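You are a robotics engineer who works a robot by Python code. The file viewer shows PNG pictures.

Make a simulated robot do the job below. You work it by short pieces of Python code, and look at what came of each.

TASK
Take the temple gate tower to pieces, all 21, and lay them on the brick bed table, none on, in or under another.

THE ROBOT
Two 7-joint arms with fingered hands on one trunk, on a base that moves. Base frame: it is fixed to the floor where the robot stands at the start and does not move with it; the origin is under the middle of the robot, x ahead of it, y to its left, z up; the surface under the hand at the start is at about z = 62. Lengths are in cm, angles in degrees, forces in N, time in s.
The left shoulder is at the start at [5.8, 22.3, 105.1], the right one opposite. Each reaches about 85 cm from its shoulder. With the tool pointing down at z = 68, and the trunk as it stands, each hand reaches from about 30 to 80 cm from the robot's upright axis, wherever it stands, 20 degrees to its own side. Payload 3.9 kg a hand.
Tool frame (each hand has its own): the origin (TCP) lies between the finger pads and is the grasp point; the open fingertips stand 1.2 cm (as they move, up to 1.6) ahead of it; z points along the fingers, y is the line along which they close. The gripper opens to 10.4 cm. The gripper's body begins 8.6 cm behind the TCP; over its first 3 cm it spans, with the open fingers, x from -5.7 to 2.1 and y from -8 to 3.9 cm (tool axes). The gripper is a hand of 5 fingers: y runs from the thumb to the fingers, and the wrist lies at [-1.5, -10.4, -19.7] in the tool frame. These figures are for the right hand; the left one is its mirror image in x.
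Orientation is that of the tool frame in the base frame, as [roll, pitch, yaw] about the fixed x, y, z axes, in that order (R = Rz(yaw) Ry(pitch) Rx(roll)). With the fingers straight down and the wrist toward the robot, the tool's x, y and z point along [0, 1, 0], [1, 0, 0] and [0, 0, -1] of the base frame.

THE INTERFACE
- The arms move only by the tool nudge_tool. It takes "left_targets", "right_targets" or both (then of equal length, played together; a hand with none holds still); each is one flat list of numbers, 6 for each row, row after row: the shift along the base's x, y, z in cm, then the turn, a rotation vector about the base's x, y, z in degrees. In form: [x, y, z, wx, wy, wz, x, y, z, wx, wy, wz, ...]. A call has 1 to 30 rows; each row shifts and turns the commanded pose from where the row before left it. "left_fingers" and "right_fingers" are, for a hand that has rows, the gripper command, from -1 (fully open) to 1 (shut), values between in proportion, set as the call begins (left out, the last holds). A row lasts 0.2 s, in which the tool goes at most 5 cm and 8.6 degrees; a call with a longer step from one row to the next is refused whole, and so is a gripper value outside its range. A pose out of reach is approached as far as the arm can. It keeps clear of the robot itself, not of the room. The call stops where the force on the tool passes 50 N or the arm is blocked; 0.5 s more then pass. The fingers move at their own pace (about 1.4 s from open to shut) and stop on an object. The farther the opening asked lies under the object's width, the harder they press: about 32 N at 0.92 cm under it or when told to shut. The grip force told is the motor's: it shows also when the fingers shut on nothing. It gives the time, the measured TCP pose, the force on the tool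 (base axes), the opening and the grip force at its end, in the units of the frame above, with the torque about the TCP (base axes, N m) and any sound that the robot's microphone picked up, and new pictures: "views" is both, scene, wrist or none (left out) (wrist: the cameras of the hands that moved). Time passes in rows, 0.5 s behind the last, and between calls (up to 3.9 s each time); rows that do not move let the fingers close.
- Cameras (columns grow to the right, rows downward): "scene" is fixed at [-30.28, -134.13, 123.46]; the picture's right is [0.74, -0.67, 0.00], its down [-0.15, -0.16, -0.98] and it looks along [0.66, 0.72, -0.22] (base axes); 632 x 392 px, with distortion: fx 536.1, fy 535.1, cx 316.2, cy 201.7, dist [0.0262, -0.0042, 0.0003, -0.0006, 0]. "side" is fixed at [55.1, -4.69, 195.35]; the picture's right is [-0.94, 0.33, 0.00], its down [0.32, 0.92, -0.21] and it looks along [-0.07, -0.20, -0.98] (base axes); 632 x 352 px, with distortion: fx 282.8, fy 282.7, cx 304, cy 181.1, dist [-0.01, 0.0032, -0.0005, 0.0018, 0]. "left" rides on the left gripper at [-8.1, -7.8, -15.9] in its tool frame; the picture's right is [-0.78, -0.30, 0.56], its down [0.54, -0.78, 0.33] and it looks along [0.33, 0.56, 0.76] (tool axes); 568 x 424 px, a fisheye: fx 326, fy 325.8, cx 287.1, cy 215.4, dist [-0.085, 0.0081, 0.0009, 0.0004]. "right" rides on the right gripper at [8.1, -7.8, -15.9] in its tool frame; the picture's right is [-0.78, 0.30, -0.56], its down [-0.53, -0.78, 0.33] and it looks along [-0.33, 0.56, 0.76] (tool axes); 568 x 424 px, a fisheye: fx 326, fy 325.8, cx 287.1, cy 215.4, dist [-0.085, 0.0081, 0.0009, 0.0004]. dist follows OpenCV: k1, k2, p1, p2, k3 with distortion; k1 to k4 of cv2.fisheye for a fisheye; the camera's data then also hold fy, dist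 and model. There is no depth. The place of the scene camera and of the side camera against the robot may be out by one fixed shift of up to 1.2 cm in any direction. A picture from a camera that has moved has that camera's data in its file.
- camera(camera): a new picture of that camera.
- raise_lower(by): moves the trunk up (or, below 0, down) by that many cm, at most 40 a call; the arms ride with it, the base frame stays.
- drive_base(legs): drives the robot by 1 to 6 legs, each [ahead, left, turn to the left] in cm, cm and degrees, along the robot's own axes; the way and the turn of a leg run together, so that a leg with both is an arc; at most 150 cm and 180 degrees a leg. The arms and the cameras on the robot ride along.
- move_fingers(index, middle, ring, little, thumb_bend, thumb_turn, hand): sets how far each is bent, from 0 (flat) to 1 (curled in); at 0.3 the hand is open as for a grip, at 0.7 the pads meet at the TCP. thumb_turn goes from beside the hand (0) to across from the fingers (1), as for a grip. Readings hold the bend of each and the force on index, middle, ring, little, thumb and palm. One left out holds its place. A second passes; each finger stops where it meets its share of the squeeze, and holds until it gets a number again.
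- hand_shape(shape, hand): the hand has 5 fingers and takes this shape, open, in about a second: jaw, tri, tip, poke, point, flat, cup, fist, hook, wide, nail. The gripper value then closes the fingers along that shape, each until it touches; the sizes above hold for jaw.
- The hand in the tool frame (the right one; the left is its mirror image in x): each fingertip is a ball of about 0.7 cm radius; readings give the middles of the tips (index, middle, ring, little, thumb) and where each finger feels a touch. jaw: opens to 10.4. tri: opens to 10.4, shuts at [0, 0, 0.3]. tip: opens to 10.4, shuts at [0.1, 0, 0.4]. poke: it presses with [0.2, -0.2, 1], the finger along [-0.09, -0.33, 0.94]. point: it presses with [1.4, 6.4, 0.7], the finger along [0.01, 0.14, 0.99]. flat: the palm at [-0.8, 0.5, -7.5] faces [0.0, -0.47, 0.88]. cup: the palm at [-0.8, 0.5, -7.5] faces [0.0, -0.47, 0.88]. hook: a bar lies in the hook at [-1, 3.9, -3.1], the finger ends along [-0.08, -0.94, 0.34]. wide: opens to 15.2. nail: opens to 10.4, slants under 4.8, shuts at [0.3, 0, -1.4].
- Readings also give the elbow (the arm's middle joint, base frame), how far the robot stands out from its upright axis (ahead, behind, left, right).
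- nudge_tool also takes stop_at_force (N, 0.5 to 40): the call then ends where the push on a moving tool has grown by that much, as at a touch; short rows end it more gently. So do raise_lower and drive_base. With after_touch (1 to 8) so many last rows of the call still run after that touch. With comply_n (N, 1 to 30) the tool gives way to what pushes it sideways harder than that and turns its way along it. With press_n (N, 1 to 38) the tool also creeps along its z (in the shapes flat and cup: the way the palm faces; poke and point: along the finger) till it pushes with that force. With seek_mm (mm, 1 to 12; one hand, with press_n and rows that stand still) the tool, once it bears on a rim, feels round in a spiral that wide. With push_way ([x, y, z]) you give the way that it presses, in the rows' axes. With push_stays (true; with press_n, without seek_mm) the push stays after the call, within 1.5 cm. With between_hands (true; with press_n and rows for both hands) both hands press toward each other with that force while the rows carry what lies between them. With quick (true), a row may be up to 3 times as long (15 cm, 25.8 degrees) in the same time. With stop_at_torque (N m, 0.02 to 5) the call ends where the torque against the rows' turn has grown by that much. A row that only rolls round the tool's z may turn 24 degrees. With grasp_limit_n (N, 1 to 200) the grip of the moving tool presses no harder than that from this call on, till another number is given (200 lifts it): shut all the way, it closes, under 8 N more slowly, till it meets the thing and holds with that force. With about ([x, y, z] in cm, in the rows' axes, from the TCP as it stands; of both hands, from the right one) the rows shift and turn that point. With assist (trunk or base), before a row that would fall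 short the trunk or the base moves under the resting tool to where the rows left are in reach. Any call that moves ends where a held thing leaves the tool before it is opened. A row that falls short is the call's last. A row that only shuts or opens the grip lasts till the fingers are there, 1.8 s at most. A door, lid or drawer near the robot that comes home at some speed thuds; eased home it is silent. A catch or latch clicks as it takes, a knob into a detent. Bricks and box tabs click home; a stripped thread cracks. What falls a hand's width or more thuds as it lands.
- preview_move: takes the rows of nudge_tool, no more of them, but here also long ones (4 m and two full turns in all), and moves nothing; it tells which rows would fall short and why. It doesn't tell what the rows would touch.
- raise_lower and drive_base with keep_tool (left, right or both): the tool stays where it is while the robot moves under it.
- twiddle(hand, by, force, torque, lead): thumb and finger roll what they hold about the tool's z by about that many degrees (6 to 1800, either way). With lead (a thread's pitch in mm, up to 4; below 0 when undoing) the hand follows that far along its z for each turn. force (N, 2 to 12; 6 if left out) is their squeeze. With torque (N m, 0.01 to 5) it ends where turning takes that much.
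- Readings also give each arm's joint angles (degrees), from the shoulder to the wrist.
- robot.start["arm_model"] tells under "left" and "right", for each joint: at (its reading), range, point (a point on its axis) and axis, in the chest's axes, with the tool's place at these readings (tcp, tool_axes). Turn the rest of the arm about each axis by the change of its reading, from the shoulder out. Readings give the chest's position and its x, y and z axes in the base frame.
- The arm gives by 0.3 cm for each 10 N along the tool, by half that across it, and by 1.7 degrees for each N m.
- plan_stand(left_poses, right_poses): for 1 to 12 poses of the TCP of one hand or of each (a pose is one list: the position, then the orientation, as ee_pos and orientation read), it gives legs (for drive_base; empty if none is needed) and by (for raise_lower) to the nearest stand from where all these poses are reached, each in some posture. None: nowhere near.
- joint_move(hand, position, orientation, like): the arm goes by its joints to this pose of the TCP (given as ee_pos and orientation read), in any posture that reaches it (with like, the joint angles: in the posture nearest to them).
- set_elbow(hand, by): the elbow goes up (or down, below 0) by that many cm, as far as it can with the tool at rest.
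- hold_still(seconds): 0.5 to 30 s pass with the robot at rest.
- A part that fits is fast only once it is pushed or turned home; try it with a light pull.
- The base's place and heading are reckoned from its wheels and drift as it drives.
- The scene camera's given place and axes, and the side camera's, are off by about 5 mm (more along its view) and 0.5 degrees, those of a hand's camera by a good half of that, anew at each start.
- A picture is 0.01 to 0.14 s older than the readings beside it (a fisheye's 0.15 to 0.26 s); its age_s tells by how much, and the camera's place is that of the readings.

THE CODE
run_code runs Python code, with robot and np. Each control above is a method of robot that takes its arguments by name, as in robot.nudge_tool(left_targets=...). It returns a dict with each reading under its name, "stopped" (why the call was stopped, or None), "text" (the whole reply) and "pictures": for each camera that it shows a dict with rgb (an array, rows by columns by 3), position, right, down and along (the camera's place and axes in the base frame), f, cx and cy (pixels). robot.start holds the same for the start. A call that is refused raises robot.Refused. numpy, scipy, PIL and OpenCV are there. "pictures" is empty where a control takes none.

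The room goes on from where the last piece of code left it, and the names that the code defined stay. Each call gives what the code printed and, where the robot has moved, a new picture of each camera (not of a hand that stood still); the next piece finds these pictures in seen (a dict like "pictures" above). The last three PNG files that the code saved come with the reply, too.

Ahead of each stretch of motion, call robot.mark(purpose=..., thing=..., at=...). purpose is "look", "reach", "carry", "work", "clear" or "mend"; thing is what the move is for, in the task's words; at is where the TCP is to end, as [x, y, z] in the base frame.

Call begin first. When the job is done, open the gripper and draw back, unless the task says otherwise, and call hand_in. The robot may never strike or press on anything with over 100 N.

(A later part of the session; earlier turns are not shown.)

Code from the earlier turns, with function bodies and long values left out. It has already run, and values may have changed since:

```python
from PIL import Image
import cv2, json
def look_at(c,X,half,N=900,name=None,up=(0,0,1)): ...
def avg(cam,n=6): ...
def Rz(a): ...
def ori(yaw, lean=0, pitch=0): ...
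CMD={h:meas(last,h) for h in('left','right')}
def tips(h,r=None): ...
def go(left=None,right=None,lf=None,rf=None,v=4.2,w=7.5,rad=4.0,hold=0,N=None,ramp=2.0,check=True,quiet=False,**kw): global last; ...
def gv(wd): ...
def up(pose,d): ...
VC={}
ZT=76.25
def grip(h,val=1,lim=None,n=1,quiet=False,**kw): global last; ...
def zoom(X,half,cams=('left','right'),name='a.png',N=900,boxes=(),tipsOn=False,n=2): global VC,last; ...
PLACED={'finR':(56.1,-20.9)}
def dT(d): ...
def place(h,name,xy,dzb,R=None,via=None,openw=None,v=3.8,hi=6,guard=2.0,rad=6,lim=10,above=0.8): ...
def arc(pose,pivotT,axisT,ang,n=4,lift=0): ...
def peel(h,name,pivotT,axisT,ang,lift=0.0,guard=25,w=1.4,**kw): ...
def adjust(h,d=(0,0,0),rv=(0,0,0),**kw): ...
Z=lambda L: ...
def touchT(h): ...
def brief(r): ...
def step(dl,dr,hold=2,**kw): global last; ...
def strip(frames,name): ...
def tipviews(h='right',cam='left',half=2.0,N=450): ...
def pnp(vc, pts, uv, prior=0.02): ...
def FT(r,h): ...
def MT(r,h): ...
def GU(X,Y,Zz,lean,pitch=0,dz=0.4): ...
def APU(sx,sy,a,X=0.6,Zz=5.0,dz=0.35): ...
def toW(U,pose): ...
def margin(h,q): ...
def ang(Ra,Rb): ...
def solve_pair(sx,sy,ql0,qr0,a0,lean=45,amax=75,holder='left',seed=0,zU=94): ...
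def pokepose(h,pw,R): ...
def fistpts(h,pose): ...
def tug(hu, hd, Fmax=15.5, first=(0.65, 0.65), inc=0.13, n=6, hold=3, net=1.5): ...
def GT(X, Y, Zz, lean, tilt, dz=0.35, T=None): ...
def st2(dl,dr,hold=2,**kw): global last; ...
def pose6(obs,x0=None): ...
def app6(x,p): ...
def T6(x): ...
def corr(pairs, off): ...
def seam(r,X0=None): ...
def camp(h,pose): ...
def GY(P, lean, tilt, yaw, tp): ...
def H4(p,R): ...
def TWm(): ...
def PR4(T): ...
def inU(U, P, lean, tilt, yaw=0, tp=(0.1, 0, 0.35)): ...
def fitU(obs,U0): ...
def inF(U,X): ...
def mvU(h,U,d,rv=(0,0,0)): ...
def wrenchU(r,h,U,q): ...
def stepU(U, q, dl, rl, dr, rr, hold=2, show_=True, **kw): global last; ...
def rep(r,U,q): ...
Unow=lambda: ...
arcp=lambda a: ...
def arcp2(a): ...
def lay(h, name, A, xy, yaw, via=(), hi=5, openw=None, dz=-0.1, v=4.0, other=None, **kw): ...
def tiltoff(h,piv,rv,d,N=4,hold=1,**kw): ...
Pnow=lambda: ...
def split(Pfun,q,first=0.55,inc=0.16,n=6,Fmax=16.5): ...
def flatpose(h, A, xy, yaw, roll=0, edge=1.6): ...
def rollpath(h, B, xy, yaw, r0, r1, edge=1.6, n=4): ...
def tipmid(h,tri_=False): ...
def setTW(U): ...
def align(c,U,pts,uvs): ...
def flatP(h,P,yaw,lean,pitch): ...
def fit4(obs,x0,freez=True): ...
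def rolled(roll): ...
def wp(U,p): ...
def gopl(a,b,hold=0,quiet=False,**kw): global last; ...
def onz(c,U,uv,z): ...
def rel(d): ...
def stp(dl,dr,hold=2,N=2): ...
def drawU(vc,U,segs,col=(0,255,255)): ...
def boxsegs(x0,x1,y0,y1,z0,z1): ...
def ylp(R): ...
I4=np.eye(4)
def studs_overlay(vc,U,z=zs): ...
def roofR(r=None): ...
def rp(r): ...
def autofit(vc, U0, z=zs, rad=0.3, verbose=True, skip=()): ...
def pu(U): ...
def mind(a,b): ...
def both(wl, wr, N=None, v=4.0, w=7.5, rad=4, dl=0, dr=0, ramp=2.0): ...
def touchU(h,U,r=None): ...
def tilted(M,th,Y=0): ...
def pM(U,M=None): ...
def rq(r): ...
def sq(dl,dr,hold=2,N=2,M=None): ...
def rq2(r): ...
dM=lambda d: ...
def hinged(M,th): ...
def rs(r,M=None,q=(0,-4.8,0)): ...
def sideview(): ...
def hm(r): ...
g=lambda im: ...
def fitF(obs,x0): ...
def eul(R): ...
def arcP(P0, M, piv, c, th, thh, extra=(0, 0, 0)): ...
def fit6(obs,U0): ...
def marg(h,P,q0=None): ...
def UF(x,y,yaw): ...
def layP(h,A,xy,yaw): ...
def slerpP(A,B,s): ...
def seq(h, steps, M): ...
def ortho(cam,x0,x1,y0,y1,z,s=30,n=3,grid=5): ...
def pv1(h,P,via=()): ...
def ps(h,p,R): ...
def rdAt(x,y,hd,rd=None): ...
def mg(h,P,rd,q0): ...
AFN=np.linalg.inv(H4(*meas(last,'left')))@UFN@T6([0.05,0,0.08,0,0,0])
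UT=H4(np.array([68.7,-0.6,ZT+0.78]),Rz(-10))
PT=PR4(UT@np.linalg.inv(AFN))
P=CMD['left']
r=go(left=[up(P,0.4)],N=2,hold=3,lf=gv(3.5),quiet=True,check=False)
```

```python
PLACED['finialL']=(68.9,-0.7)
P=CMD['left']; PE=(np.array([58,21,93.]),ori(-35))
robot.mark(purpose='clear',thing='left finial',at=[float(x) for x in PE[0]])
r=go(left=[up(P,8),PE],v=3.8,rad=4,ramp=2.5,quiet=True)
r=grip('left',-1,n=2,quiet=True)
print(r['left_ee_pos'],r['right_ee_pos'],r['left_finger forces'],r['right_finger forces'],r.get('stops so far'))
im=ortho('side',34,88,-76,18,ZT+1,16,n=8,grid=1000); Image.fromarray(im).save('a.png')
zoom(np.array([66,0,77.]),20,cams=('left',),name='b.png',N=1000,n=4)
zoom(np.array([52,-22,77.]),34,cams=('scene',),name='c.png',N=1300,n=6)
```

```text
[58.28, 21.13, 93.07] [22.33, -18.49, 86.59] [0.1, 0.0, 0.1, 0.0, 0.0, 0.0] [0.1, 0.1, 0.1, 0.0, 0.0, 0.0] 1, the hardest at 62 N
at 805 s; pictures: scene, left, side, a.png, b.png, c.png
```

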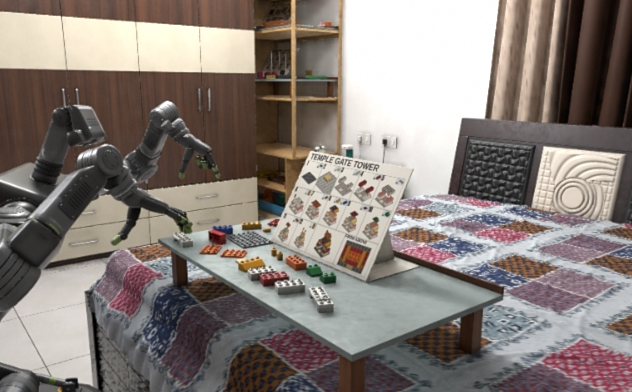

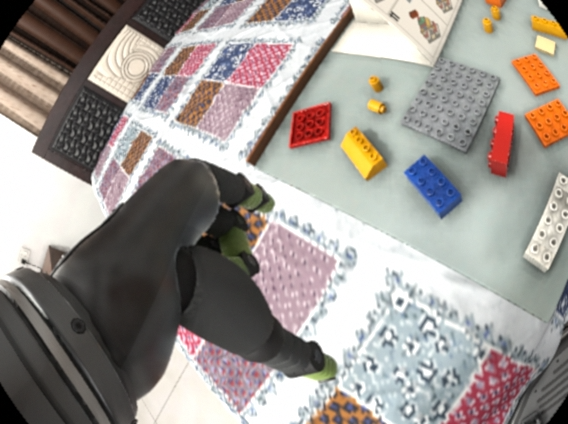

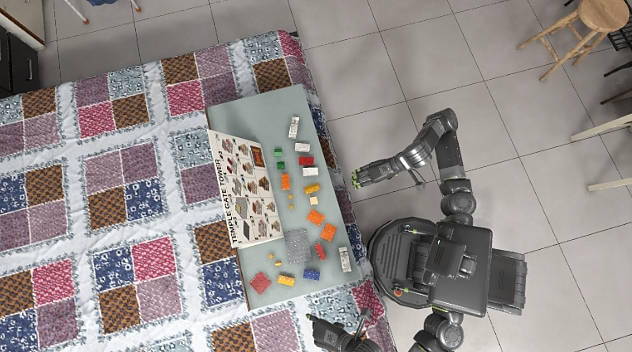

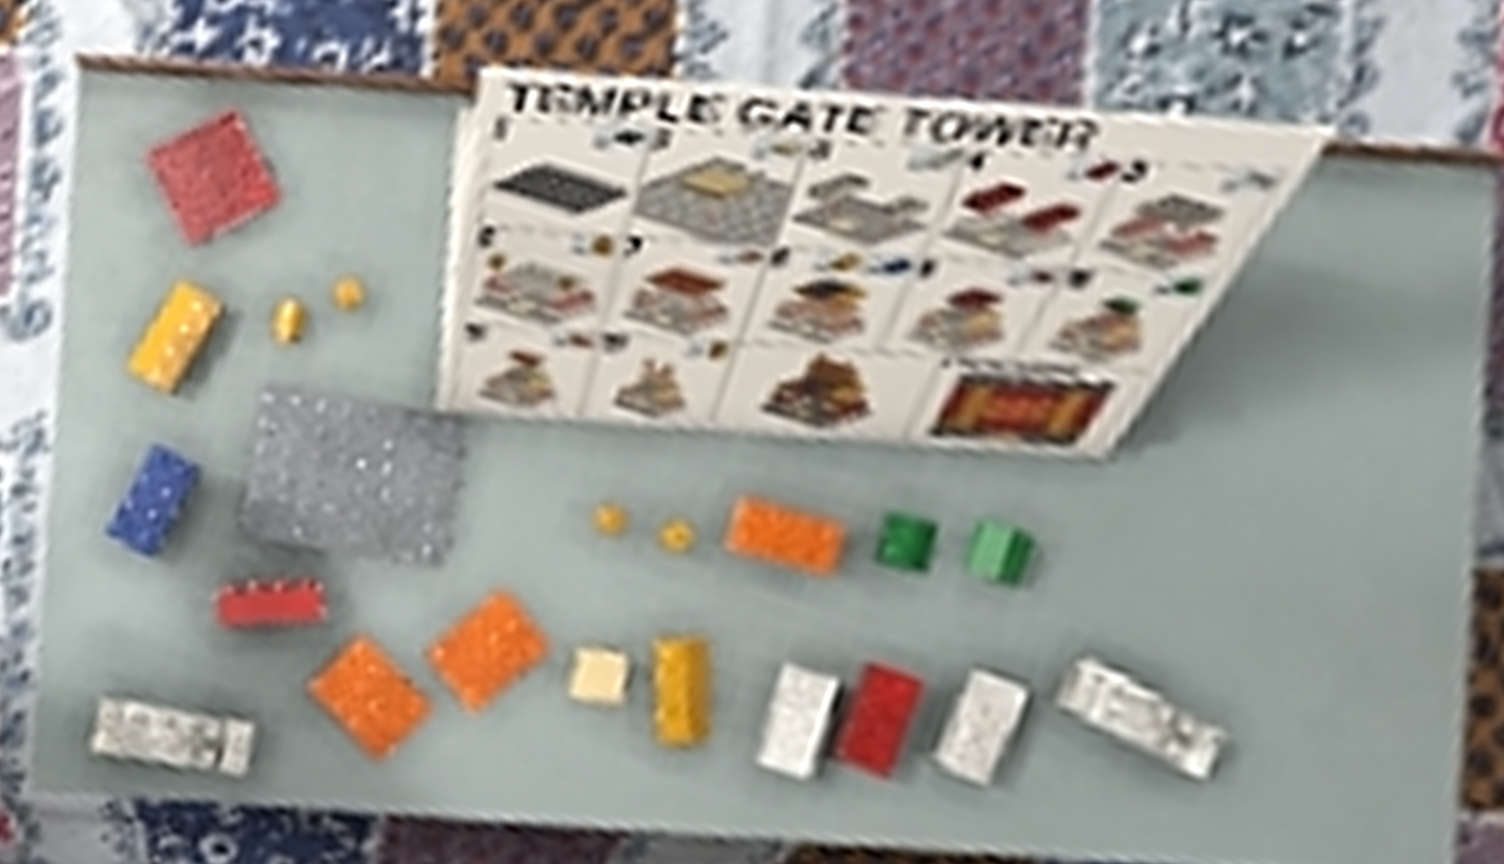

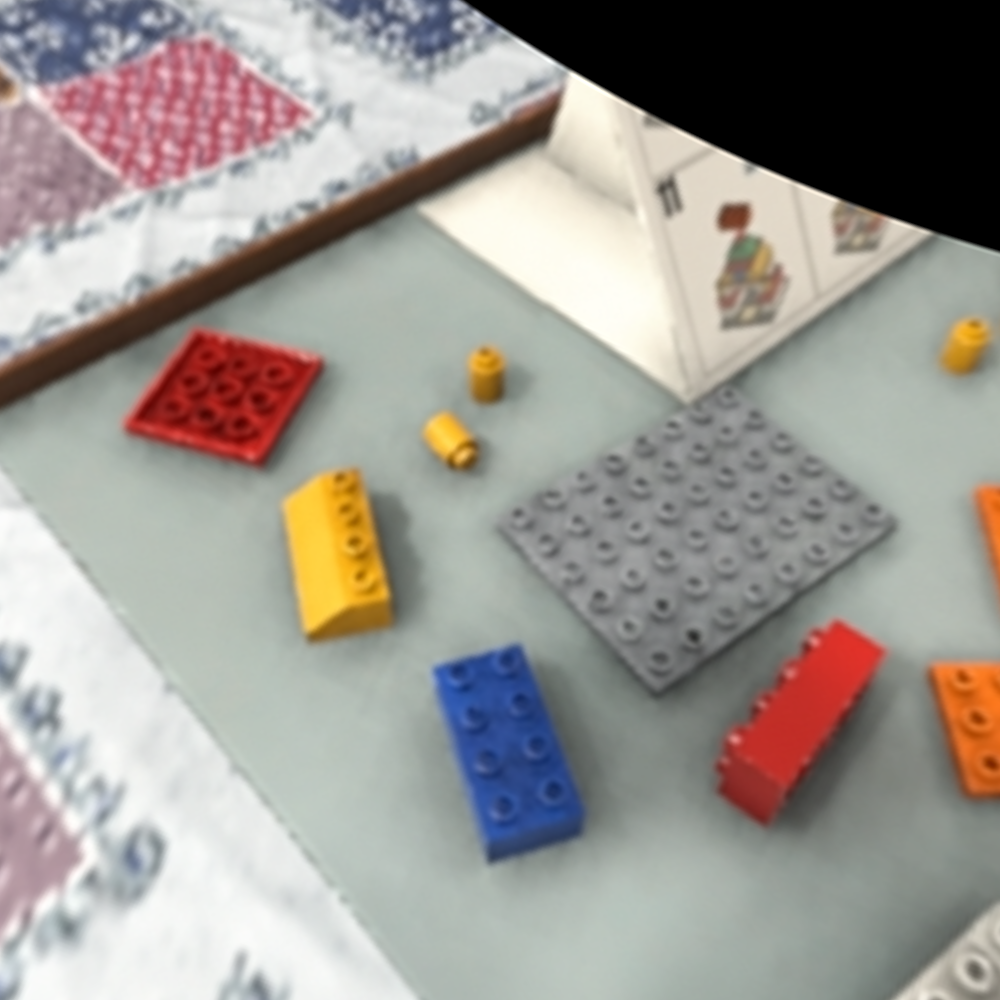

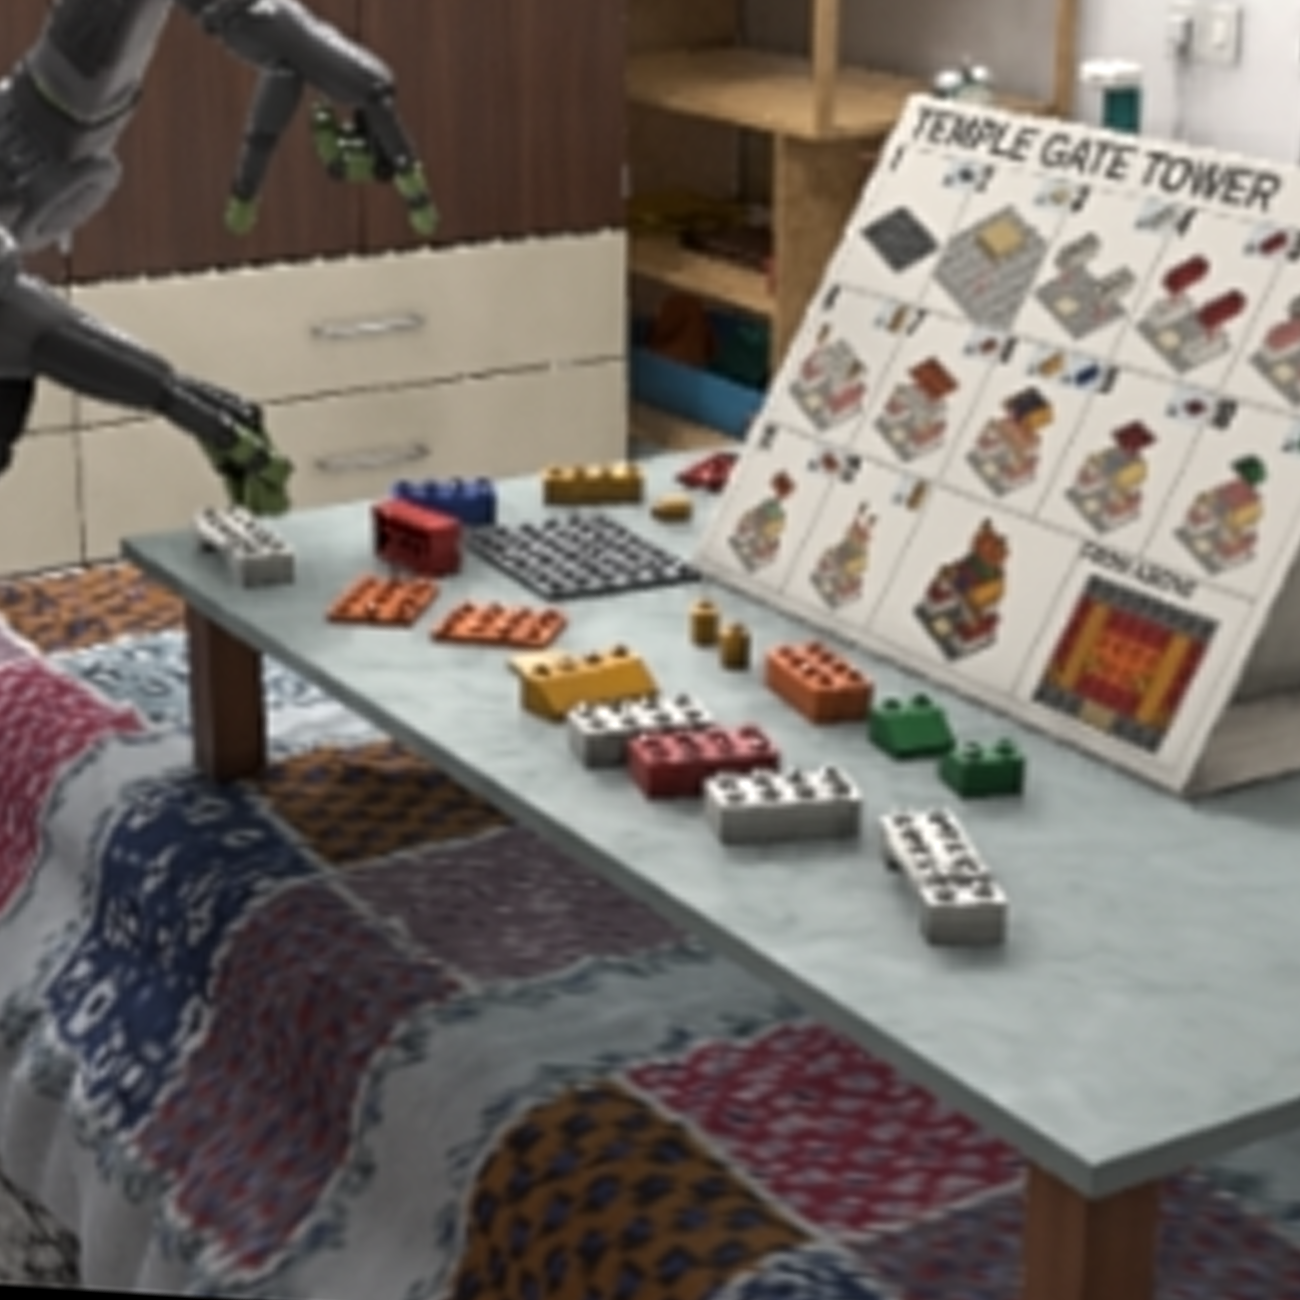

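```python
s0=robot.start['pictures']
A=ortho(s0['side'],55,88,-62,-4,ZT+1,12,grid=1000); B=ortho('side',55,88,-62,-4,ZT+1,12,n=4,grid=1000)
Image.fromarray(np.hstack([A,B])).save('a.png')
c0=look_at(s0['scene'],np.array([68,-32,86.]),28,700); c1=look_at(avg('scene',3),np.array([68,-32,86.]),28,700)
g=lambda im:cv2.cvtColor(im,cv2.COLOR_RGB2GRAY).astype(np.float32)
print('card shift px (side, 12 px/cm)',cv2.phaseCorrelate(g(A)[40:300,60:560],g(B)[40:300,60:560]),' scene',cv2.phaseCorrelate(g(c0['rgb'])[150:450,250:600],g(c1['rgb'])[150:450,250:600]))
zoom(np.array([60,-6,76.8]),8.5,cams=('left','right'),name='b.png',N=900,n=8)
zoom(np.array([61,-9,76.8]),7,cams=('scene',),name='c.png',N=800,n=10)
```

```text
card shift px (side, 12 px/cm) ((-0.028379508908841444, 0.013747281812726442), 0.9224320875379775)  scene ((0.05058056229992758, -0.0008898612843779574), 0.9584403877258301)
at 822 s; pictures: a.png, b.png, c.png
```

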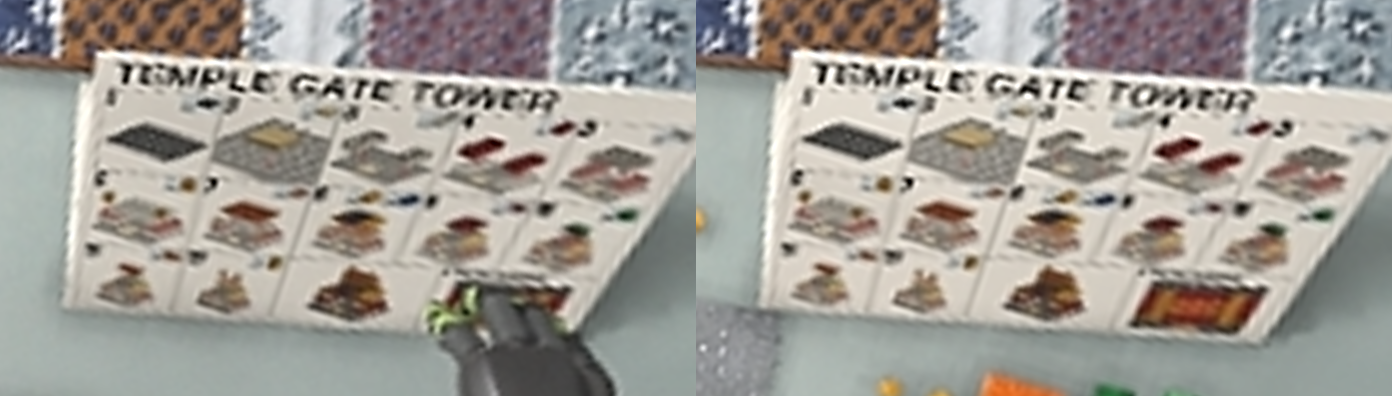

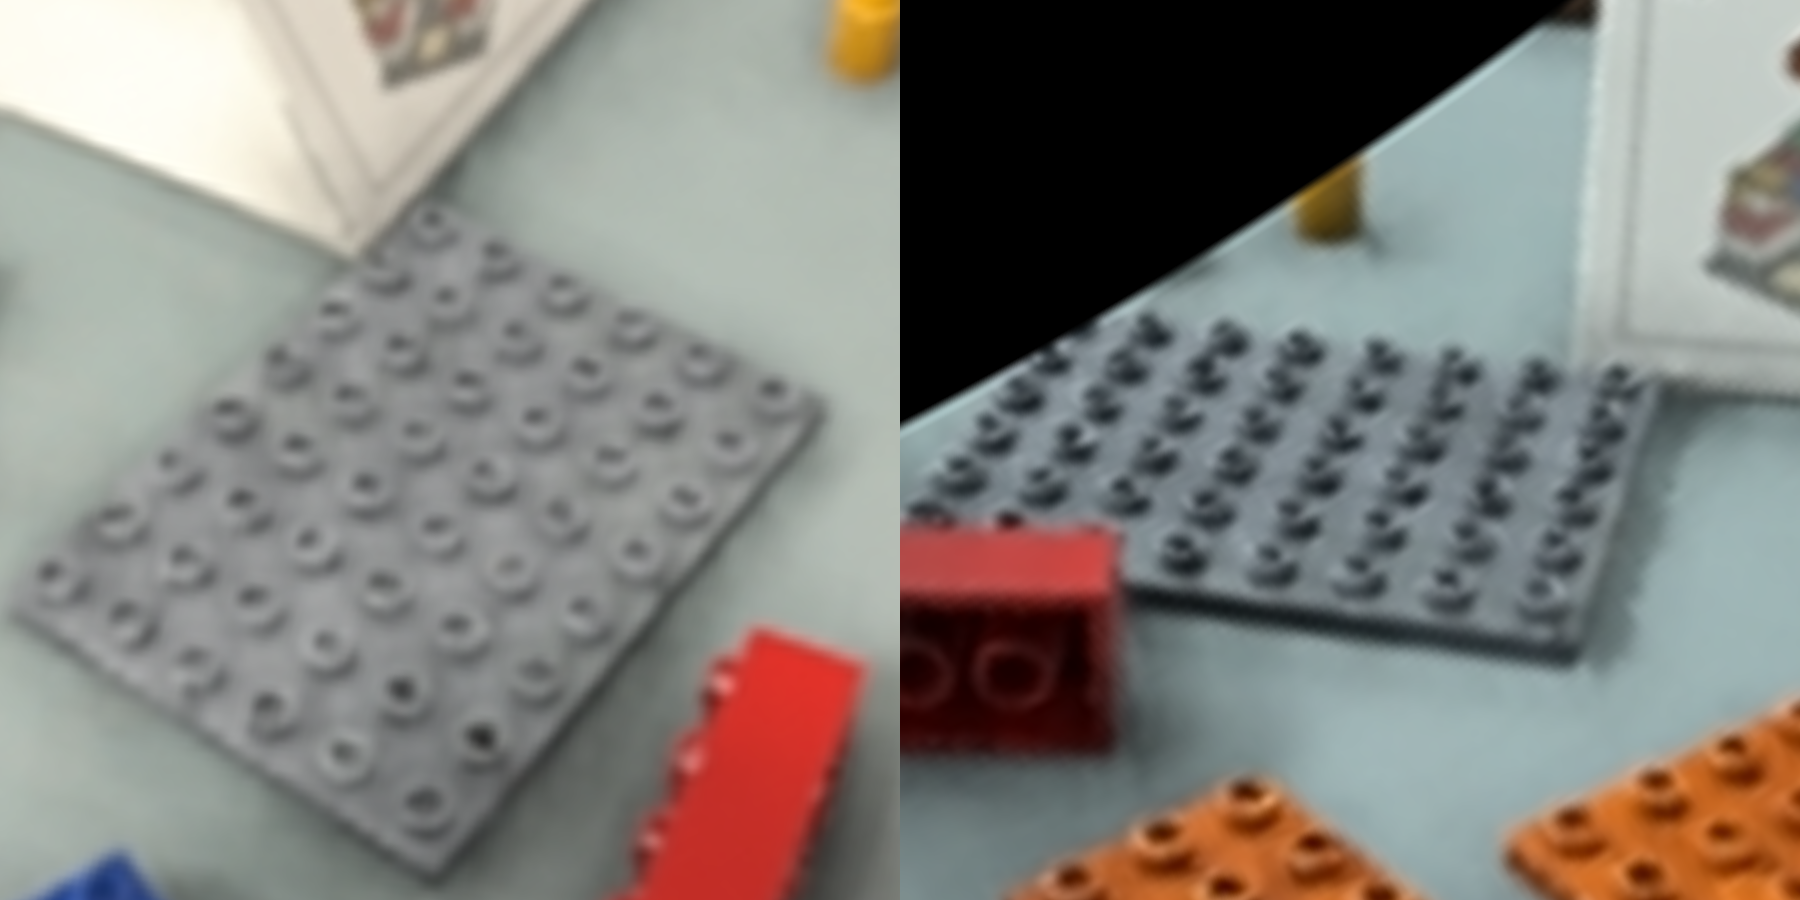

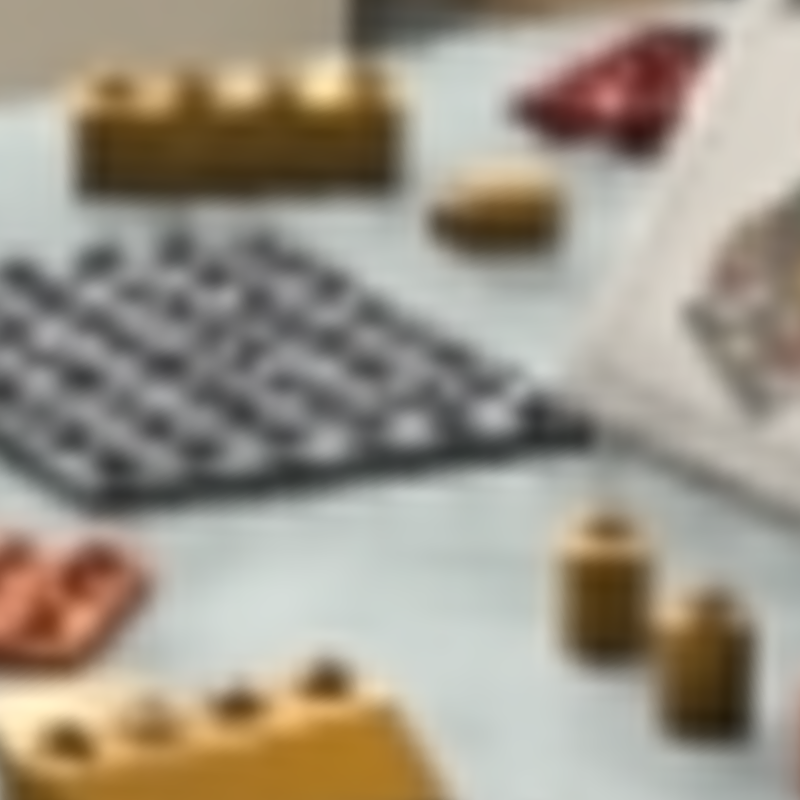

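```python
vl,vr=VC['left'],VC['right']
ob=[(vl,(4,-5.6,1.07),(432,218)),(vl,(-4,-5.6,1.07),(772,390)),(vl,(-4,5.6,1.07),(426,803)),(vl,(4,5.6,1.07),(55,578)),(vl,(0.8,-0.8,1.07),(418,437)),(vl,(-0.8,0.8,1.07),(438,530))]
orr=[(vr,(4,-5.6,1.07),(720,378)),(vr,(-4,-5.6,1.07),(644,595)),(vr,(4,4,1.07),(250,325)),(vr,(-4,0.8,1.07),(283,548)),(vr,(-4.8,-6.4,0),(680,665))]
for o in(ob,orr):
    U=fit6(o,UF(59.7,-4.7,-7)); pu(U)
zoom(np.array([69,-1,77.]),5,cams=('left',),name='a.png',N=600,n=3)
v=VC['left']; hsv=cv2.cvtColor(v['rgb'],cv2.COLOR_RGB2HSV); m=((hsv[...,1]>140)&(hsv[...,0]>10)&(hsv[...,0]<30)).astype(np.uint8)
n_,lab,st,cen=cv2.connectedComponentsWithStats(m)
for i in range(1,n_):
    if st[i,4]>1500: print(st[i,4],onz(v,I4,cen[i],ZT+0.8).round(2))
```

```text
rms 1.5
[59.71 -4.55  0.26] [-0.2 -0.1 -8.6]
 rms 3.4
[59.55 -4.91 -0.17] [-0.9  0.3 -9. ]
8463 [71.44 -4.69 77.05]
10784 [69.61 -0.8  77.05]
15121 [68.75  4.9  77.05]
at 824 s; pictures: a.png
```

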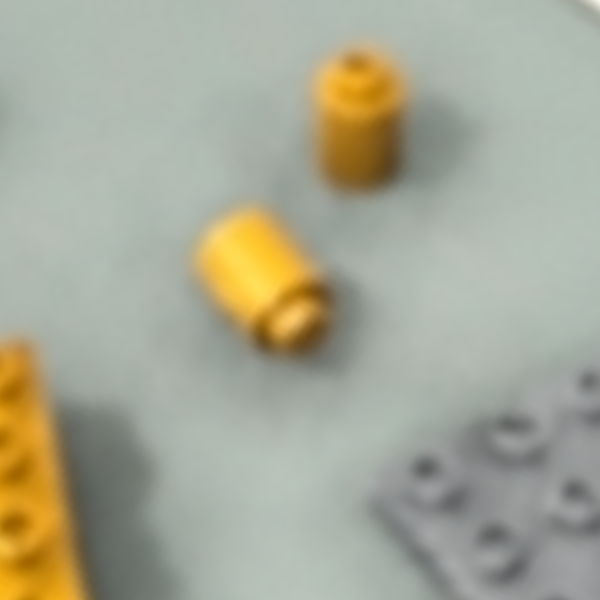

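Request:
hand_in()

```text
Handed in.
```

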